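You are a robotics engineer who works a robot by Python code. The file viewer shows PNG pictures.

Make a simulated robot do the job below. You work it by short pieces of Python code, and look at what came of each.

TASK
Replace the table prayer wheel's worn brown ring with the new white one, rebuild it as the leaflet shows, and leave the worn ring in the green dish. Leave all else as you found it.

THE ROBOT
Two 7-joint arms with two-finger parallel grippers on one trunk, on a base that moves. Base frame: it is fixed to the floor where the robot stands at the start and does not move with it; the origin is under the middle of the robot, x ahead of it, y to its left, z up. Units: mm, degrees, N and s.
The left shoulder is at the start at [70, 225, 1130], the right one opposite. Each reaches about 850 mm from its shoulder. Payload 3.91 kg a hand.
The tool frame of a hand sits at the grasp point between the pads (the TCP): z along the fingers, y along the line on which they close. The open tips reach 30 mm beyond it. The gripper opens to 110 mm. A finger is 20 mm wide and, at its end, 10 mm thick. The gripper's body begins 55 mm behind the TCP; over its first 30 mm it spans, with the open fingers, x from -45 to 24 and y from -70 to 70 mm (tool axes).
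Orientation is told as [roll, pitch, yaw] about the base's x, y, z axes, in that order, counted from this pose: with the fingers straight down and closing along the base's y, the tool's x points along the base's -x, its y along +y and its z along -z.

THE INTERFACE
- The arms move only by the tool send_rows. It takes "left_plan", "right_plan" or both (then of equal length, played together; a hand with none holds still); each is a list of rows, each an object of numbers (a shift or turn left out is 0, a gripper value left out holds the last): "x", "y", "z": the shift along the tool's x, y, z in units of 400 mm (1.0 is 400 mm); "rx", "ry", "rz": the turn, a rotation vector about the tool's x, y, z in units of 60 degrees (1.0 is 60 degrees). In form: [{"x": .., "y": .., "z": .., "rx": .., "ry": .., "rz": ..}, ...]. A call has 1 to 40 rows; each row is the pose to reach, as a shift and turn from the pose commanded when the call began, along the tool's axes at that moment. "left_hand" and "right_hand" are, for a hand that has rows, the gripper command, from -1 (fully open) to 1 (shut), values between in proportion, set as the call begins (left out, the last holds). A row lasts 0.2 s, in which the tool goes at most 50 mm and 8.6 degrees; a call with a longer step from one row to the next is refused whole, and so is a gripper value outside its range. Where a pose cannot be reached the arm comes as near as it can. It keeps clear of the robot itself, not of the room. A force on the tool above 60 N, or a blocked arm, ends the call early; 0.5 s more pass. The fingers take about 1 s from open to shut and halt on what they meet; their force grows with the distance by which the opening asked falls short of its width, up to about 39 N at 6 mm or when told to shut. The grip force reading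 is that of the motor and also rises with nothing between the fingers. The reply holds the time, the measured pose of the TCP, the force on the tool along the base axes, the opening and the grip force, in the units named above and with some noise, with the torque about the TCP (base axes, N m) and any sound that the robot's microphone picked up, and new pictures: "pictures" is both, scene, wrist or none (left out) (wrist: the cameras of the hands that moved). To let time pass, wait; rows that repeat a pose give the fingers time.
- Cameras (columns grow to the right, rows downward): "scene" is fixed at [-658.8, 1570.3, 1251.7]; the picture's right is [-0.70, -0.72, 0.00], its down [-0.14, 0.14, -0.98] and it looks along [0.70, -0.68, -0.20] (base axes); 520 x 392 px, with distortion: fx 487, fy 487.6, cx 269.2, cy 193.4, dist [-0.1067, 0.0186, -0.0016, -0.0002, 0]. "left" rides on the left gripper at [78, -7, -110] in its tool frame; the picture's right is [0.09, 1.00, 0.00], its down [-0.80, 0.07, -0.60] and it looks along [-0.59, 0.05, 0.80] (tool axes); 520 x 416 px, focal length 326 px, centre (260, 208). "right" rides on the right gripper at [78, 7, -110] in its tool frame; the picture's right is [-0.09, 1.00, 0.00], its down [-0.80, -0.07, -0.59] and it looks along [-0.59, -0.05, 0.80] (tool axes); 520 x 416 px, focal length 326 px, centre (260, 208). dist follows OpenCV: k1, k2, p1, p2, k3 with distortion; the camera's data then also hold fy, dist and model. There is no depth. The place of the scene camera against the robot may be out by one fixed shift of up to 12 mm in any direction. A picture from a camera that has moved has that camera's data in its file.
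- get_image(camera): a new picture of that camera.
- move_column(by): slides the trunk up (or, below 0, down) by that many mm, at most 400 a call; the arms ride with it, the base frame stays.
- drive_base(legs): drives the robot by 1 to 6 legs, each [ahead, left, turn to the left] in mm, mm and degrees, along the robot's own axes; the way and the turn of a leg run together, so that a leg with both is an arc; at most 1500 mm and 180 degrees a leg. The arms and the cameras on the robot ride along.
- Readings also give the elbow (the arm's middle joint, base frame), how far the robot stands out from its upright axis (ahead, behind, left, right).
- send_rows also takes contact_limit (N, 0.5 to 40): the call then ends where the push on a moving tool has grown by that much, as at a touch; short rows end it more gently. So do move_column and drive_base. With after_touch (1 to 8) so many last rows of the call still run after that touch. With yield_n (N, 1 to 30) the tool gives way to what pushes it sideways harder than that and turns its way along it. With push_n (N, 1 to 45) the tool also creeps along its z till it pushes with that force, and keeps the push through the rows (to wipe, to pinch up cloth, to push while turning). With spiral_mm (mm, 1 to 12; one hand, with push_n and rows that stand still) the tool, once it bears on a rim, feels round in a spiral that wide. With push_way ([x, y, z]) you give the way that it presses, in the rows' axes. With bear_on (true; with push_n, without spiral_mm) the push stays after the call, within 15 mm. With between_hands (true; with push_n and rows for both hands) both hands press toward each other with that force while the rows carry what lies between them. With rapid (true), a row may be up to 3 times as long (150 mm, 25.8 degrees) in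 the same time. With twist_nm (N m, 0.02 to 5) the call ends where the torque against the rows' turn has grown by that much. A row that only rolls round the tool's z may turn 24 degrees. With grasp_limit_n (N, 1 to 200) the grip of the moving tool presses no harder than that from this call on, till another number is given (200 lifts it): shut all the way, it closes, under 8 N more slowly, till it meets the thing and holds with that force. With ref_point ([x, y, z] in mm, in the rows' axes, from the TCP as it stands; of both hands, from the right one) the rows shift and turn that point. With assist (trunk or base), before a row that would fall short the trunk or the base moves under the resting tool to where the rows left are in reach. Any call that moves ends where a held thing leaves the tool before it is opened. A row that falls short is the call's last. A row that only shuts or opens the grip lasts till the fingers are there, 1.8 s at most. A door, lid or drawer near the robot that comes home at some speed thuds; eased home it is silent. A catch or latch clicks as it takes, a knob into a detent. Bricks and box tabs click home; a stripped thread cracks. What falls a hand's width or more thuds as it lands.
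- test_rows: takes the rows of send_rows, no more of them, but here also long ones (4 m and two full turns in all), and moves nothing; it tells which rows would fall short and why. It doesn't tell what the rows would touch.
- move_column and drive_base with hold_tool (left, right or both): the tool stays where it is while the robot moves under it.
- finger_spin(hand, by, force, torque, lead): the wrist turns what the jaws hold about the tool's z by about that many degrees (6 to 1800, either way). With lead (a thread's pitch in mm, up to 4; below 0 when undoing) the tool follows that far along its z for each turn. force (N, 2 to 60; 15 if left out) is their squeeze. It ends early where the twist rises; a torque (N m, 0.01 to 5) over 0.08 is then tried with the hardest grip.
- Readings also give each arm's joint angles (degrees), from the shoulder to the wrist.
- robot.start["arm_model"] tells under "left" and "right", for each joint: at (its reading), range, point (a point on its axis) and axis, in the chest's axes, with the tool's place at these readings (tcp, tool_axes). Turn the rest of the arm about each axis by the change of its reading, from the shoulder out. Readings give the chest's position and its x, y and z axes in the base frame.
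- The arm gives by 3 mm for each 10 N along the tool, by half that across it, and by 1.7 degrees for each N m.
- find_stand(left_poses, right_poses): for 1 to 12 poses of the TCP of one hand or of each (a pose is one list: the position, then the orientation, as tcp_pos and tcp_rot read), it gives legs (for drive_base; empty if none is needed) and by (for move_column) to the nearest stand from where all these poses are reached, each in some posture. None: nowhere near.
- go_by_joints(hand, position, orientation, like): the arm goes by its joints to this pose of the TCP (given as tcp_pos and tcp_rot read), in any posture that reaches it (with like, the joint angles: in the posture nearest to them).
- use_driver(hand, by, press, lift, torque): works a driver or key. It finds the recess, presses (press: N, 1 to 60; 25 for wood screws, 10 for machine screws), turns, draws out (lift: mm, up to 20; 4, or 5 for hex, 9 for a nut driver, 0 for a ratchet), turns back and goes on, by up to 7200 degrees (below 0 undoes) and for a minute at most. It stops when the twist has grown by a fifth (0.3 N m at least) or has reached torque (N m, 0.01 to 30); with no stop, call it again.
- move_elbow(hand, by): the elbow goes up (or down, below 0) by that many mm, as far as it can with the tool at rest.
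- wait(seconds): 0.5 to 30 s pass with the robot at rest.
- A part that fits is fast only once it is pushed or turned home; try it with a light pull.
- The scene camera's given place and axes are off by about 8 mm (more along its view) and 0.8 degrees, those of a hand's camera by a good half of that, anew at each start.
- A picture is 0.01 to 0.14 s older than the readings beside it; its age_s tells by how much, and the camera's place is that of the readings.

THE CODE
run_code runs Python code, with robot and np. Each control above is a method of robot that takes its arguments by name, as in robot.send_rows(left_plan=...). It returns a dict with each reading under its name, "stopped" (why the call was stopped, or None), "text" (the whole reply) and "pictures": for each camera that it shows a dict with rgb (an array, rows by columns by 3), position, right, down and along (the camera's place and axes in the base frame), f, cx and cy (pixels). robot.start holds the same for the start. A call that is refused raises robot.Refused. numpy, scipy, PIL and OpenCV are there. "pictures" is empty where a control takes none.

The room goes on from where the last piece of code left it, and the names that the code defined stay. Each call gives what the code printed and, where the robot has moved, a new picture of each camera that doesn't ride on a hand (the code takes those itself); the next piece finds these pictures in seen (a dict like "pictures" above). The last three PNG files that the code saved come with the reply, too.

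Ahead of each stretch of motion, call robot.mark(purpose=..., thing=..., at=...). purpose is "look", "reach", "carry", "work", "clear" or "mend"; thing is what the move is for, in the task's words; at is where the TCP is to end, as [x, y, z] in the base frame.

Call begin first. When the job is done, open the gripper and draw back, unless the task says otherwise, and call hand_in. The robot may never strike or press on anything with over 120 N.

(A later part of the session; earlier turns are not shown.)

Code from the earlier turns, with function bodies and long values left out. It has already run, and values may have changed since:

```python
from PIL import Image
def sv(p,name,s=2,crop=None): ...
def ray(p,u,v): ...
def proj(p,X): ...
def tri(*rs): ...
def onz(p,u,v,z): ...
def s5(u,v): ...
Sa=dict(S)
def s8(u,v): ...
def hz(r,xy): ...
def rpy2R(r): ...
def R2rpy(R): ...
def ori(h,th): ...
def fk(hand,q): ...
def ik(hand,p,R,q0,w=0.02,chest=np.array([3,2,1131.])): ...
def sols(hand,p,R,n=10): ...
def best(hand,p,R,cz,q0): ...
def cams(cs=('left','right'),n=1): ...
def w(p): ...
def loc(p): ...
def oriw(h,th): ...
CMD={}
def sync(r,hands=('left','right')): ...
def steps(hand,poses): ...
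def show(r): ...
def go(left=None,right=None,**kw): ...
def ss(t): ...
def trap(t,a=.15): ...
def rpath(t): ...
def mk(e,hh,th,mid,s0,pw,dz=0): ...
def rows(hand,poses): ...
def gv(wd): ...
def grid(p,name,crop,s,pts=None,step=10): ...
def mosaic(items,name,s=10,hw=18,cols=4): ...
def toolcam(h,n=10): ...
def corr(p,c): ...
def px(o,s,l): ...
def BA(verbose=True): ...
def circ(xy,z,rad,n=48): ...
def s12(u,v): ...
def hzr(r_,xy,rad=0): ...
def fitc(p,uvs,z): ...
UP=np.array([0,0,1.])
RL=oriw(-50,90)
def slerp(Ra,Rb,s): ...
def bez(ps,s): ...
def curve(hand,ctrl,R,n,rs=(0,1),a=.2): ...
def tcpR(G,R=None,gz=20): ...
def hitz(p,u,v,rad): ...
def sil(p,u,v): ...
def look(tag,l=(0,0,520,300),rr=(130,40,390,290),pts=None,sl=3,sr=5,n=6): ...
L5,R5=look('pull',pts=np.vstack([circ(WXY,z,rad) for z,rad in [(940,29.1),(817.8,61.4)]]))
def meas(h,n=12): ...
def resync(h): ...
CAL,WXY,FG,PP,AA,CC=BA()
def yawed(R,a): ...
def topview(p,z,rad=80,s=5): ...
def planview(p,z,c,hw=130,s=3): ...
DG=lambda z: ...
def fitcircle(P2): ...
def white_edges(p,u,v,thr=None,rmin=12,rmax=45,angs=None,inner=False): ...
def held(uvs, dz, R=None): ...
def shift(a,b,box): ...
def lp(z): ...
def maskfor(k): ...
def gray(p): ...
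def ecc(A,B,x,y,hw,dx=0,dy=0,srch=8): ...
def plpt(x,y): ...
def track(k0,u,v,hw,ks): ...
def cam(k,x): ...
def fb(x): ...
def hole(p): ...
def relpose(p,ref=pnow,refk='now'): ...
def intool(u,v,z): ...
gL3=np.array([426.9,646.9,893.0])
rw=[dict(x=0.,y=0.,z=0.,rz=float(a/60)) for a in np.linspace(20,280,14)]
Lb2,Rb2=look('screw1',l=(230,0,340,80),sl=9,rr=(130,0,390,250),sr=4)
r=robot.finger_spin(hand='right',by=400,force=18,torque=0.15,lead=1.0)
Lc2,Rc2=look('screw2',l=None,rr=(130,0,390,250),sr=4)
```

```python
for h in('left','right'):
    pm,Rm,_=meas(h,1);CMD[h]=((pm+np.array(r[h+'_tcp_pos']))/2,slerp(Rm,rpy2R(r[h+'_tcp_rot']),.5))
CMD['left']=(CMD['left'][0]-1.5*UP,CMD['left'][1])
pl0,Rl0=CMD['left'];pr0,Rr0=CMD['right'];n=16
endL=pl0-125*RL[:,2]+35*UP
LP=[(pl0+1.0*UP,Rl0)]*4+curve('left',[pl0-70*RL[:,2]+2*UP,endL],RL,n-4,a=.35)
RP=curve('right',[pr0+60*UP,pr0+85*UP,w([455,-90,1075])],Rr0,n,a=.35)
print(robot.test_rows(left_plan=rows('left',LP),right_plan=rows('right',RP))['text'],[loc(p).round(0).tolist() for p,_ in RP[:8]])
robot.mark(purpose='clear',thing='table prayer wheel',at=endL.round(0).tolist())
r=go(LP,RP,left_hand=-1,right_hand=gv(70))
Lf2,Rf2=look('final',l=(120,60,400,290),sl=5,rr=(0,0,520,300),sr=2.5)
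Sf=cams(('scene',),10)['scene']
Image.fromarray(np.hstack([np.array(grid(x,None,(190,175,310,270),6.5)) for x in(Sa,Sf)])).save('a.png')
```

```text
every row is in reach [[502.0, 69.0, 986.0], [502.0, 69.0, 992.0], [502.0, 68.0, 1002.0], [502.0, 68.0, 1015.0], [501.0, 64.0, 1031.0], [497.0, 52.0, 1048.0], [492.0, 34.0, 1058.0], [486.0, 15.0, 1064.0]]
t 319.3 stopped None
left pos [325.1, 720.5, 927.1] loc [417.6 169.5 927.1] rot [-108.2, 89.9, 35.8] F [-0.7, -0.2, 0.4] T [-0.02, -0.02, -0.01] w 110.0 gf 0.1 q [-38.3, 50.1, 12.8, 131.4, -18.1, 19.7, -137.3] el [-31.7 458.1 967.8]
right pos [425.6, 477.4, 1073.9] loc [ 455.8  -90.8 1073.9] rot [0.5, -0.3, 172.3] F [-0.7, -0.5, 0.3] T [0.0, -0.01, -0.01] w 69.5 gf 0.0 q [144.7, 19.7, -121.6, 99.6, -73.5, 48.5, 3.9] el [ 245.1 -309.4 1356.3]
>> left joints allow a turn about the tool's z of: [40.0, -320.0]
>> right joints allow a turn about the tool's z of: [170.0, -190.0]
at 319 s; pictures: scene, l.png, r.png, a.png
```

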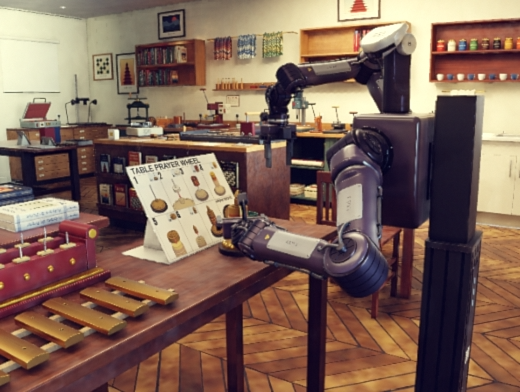

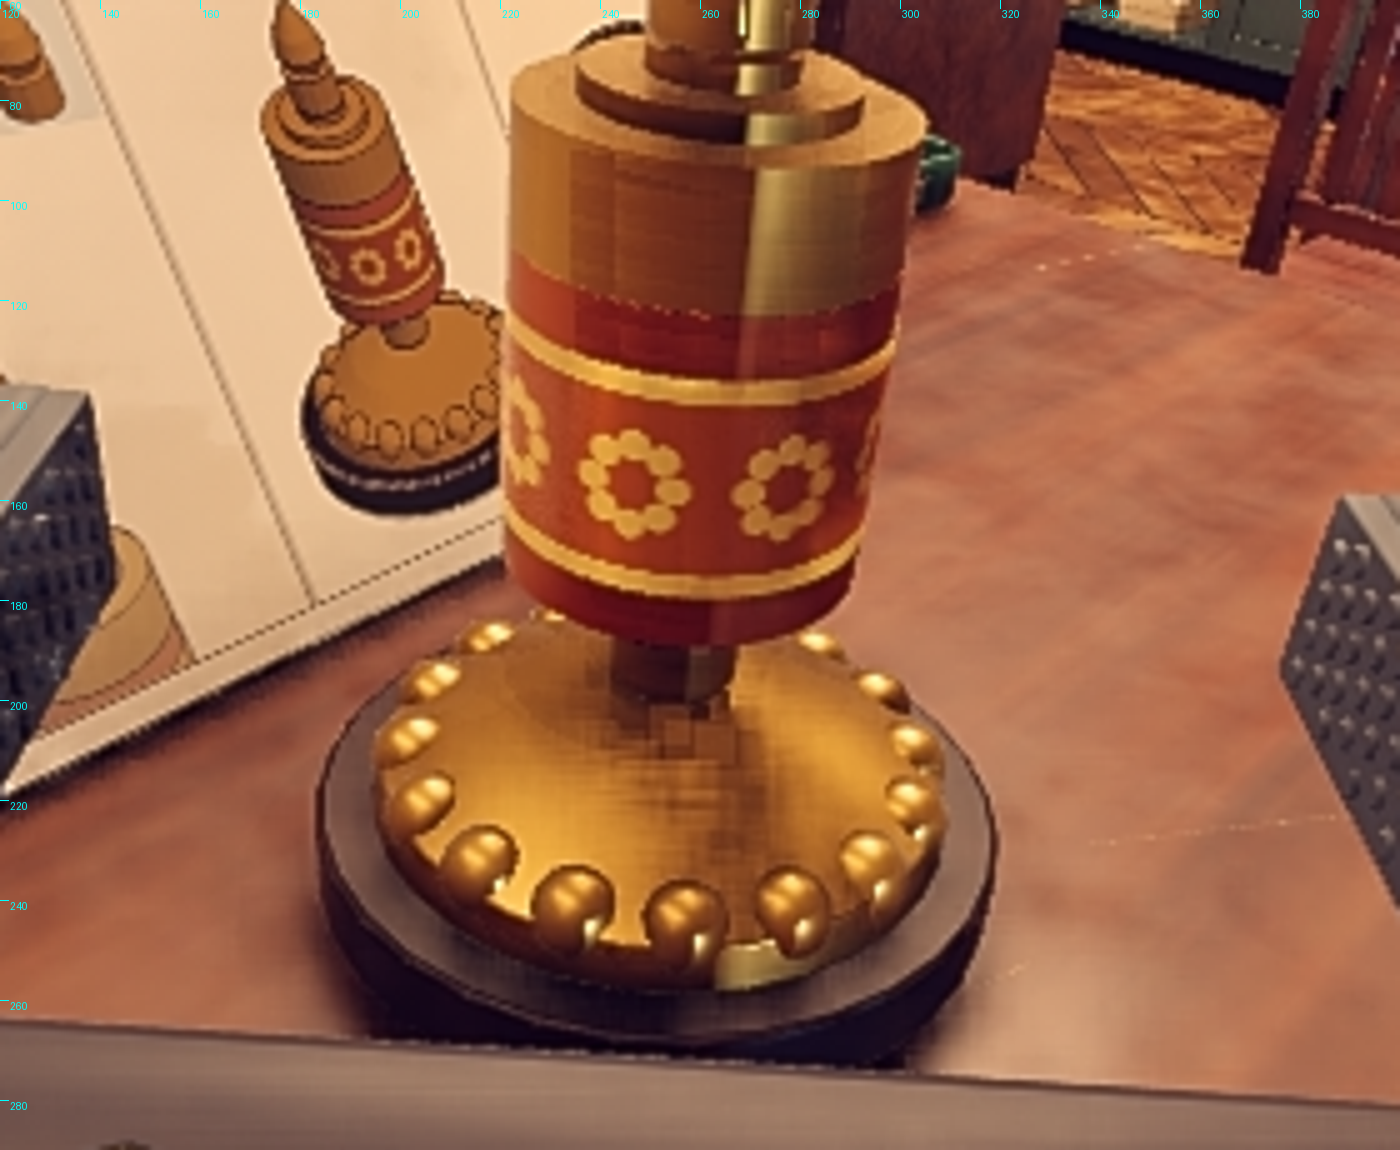

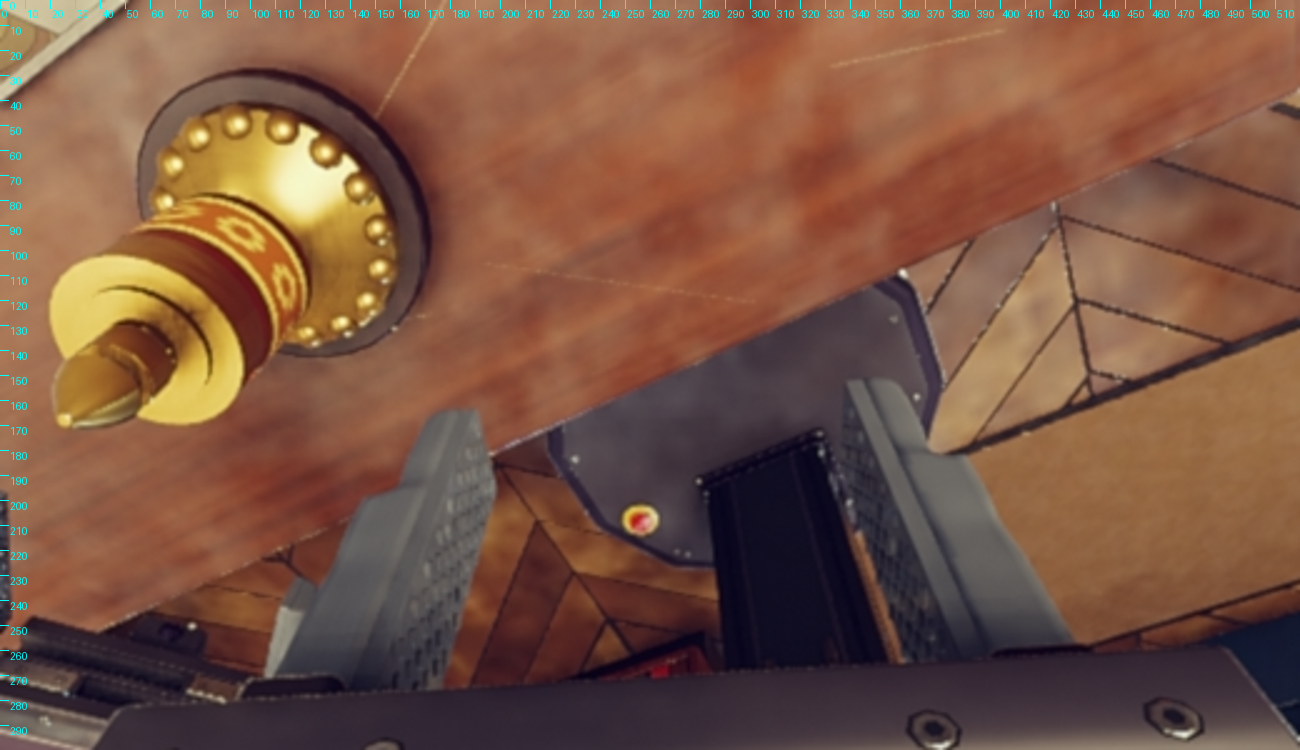

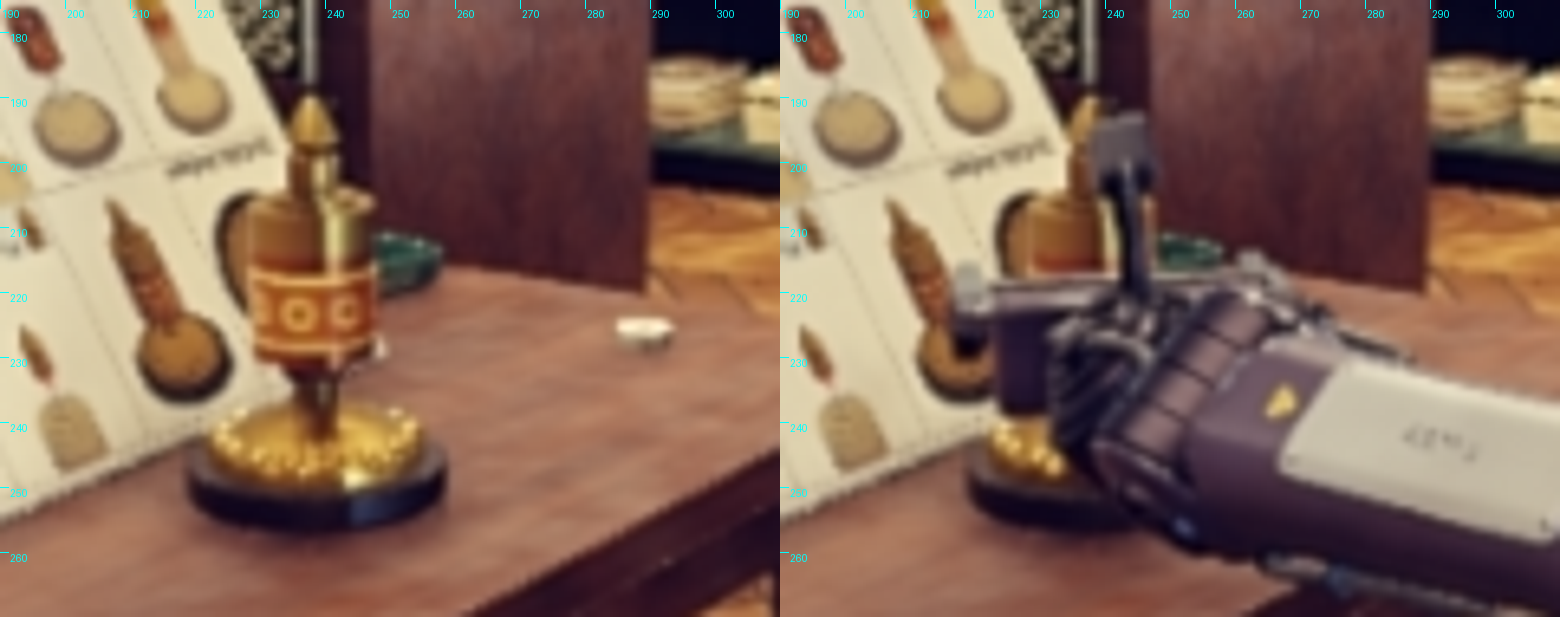

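```python
print('drumbot',hitz(Lf2,120+690/5,60+646/5,29.2),'(868.5) seam',hitz(Lf2,120+770/5,60+316/5,29.2),'(920.5) lidtop',hitz(Lf2,120+770/5,60+168/5,29.2),'(940)')
mod=np.vstack([circ(WXY,z,rad) for z,rad in [(939.8,29.1),(817,61.4),(868.5,29.2),(949.5,11.3),(988,2)]])
grid(Lf2,'a.png',(160,0,360,280),4.5,proj(Lf2,mod))
```

```text
drumbot 869.0 (868.5) seam 920.8 (920.5) lidtop 940.0 (940)
at 319 s; pictures: a.png
```

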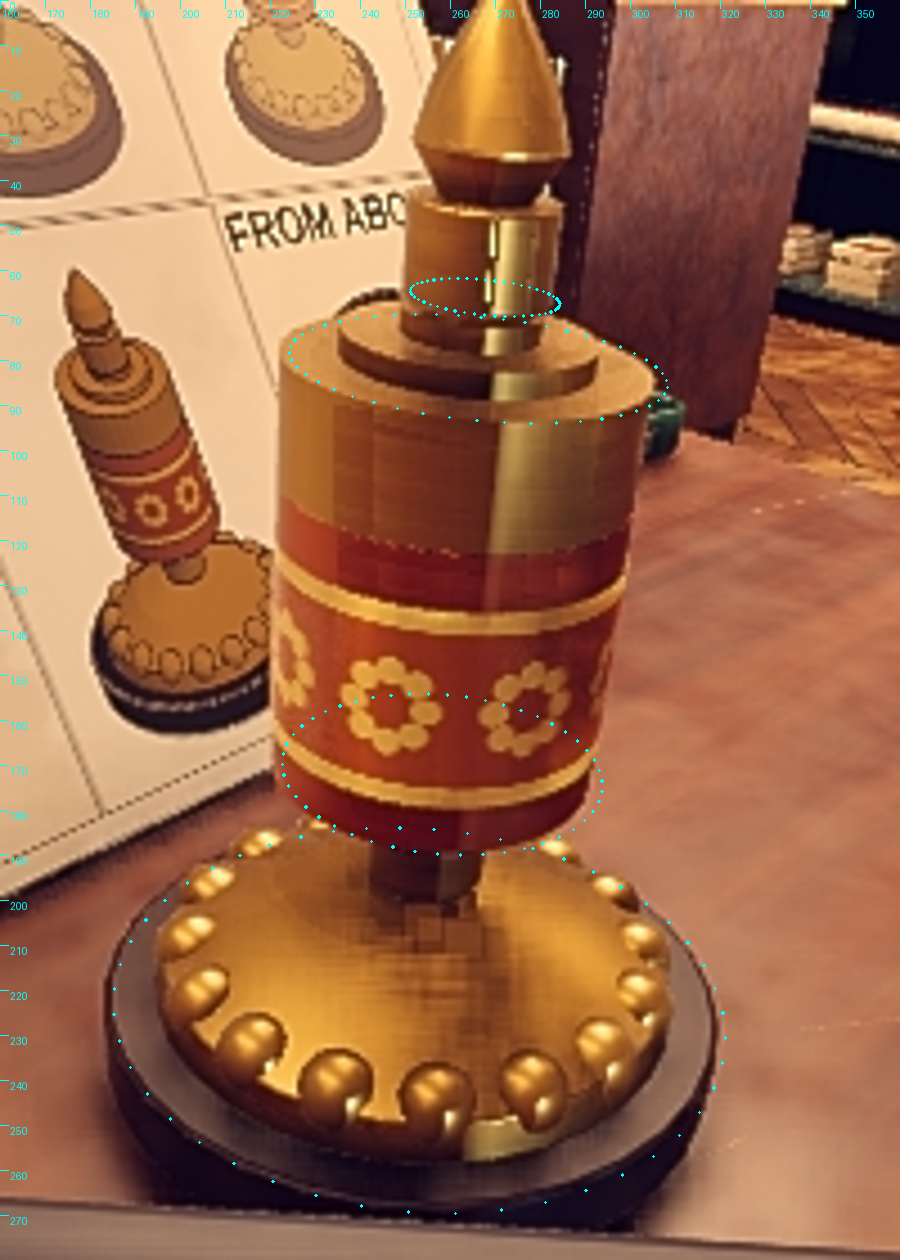

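Request:
hand_in()

```text
Handed in.
```

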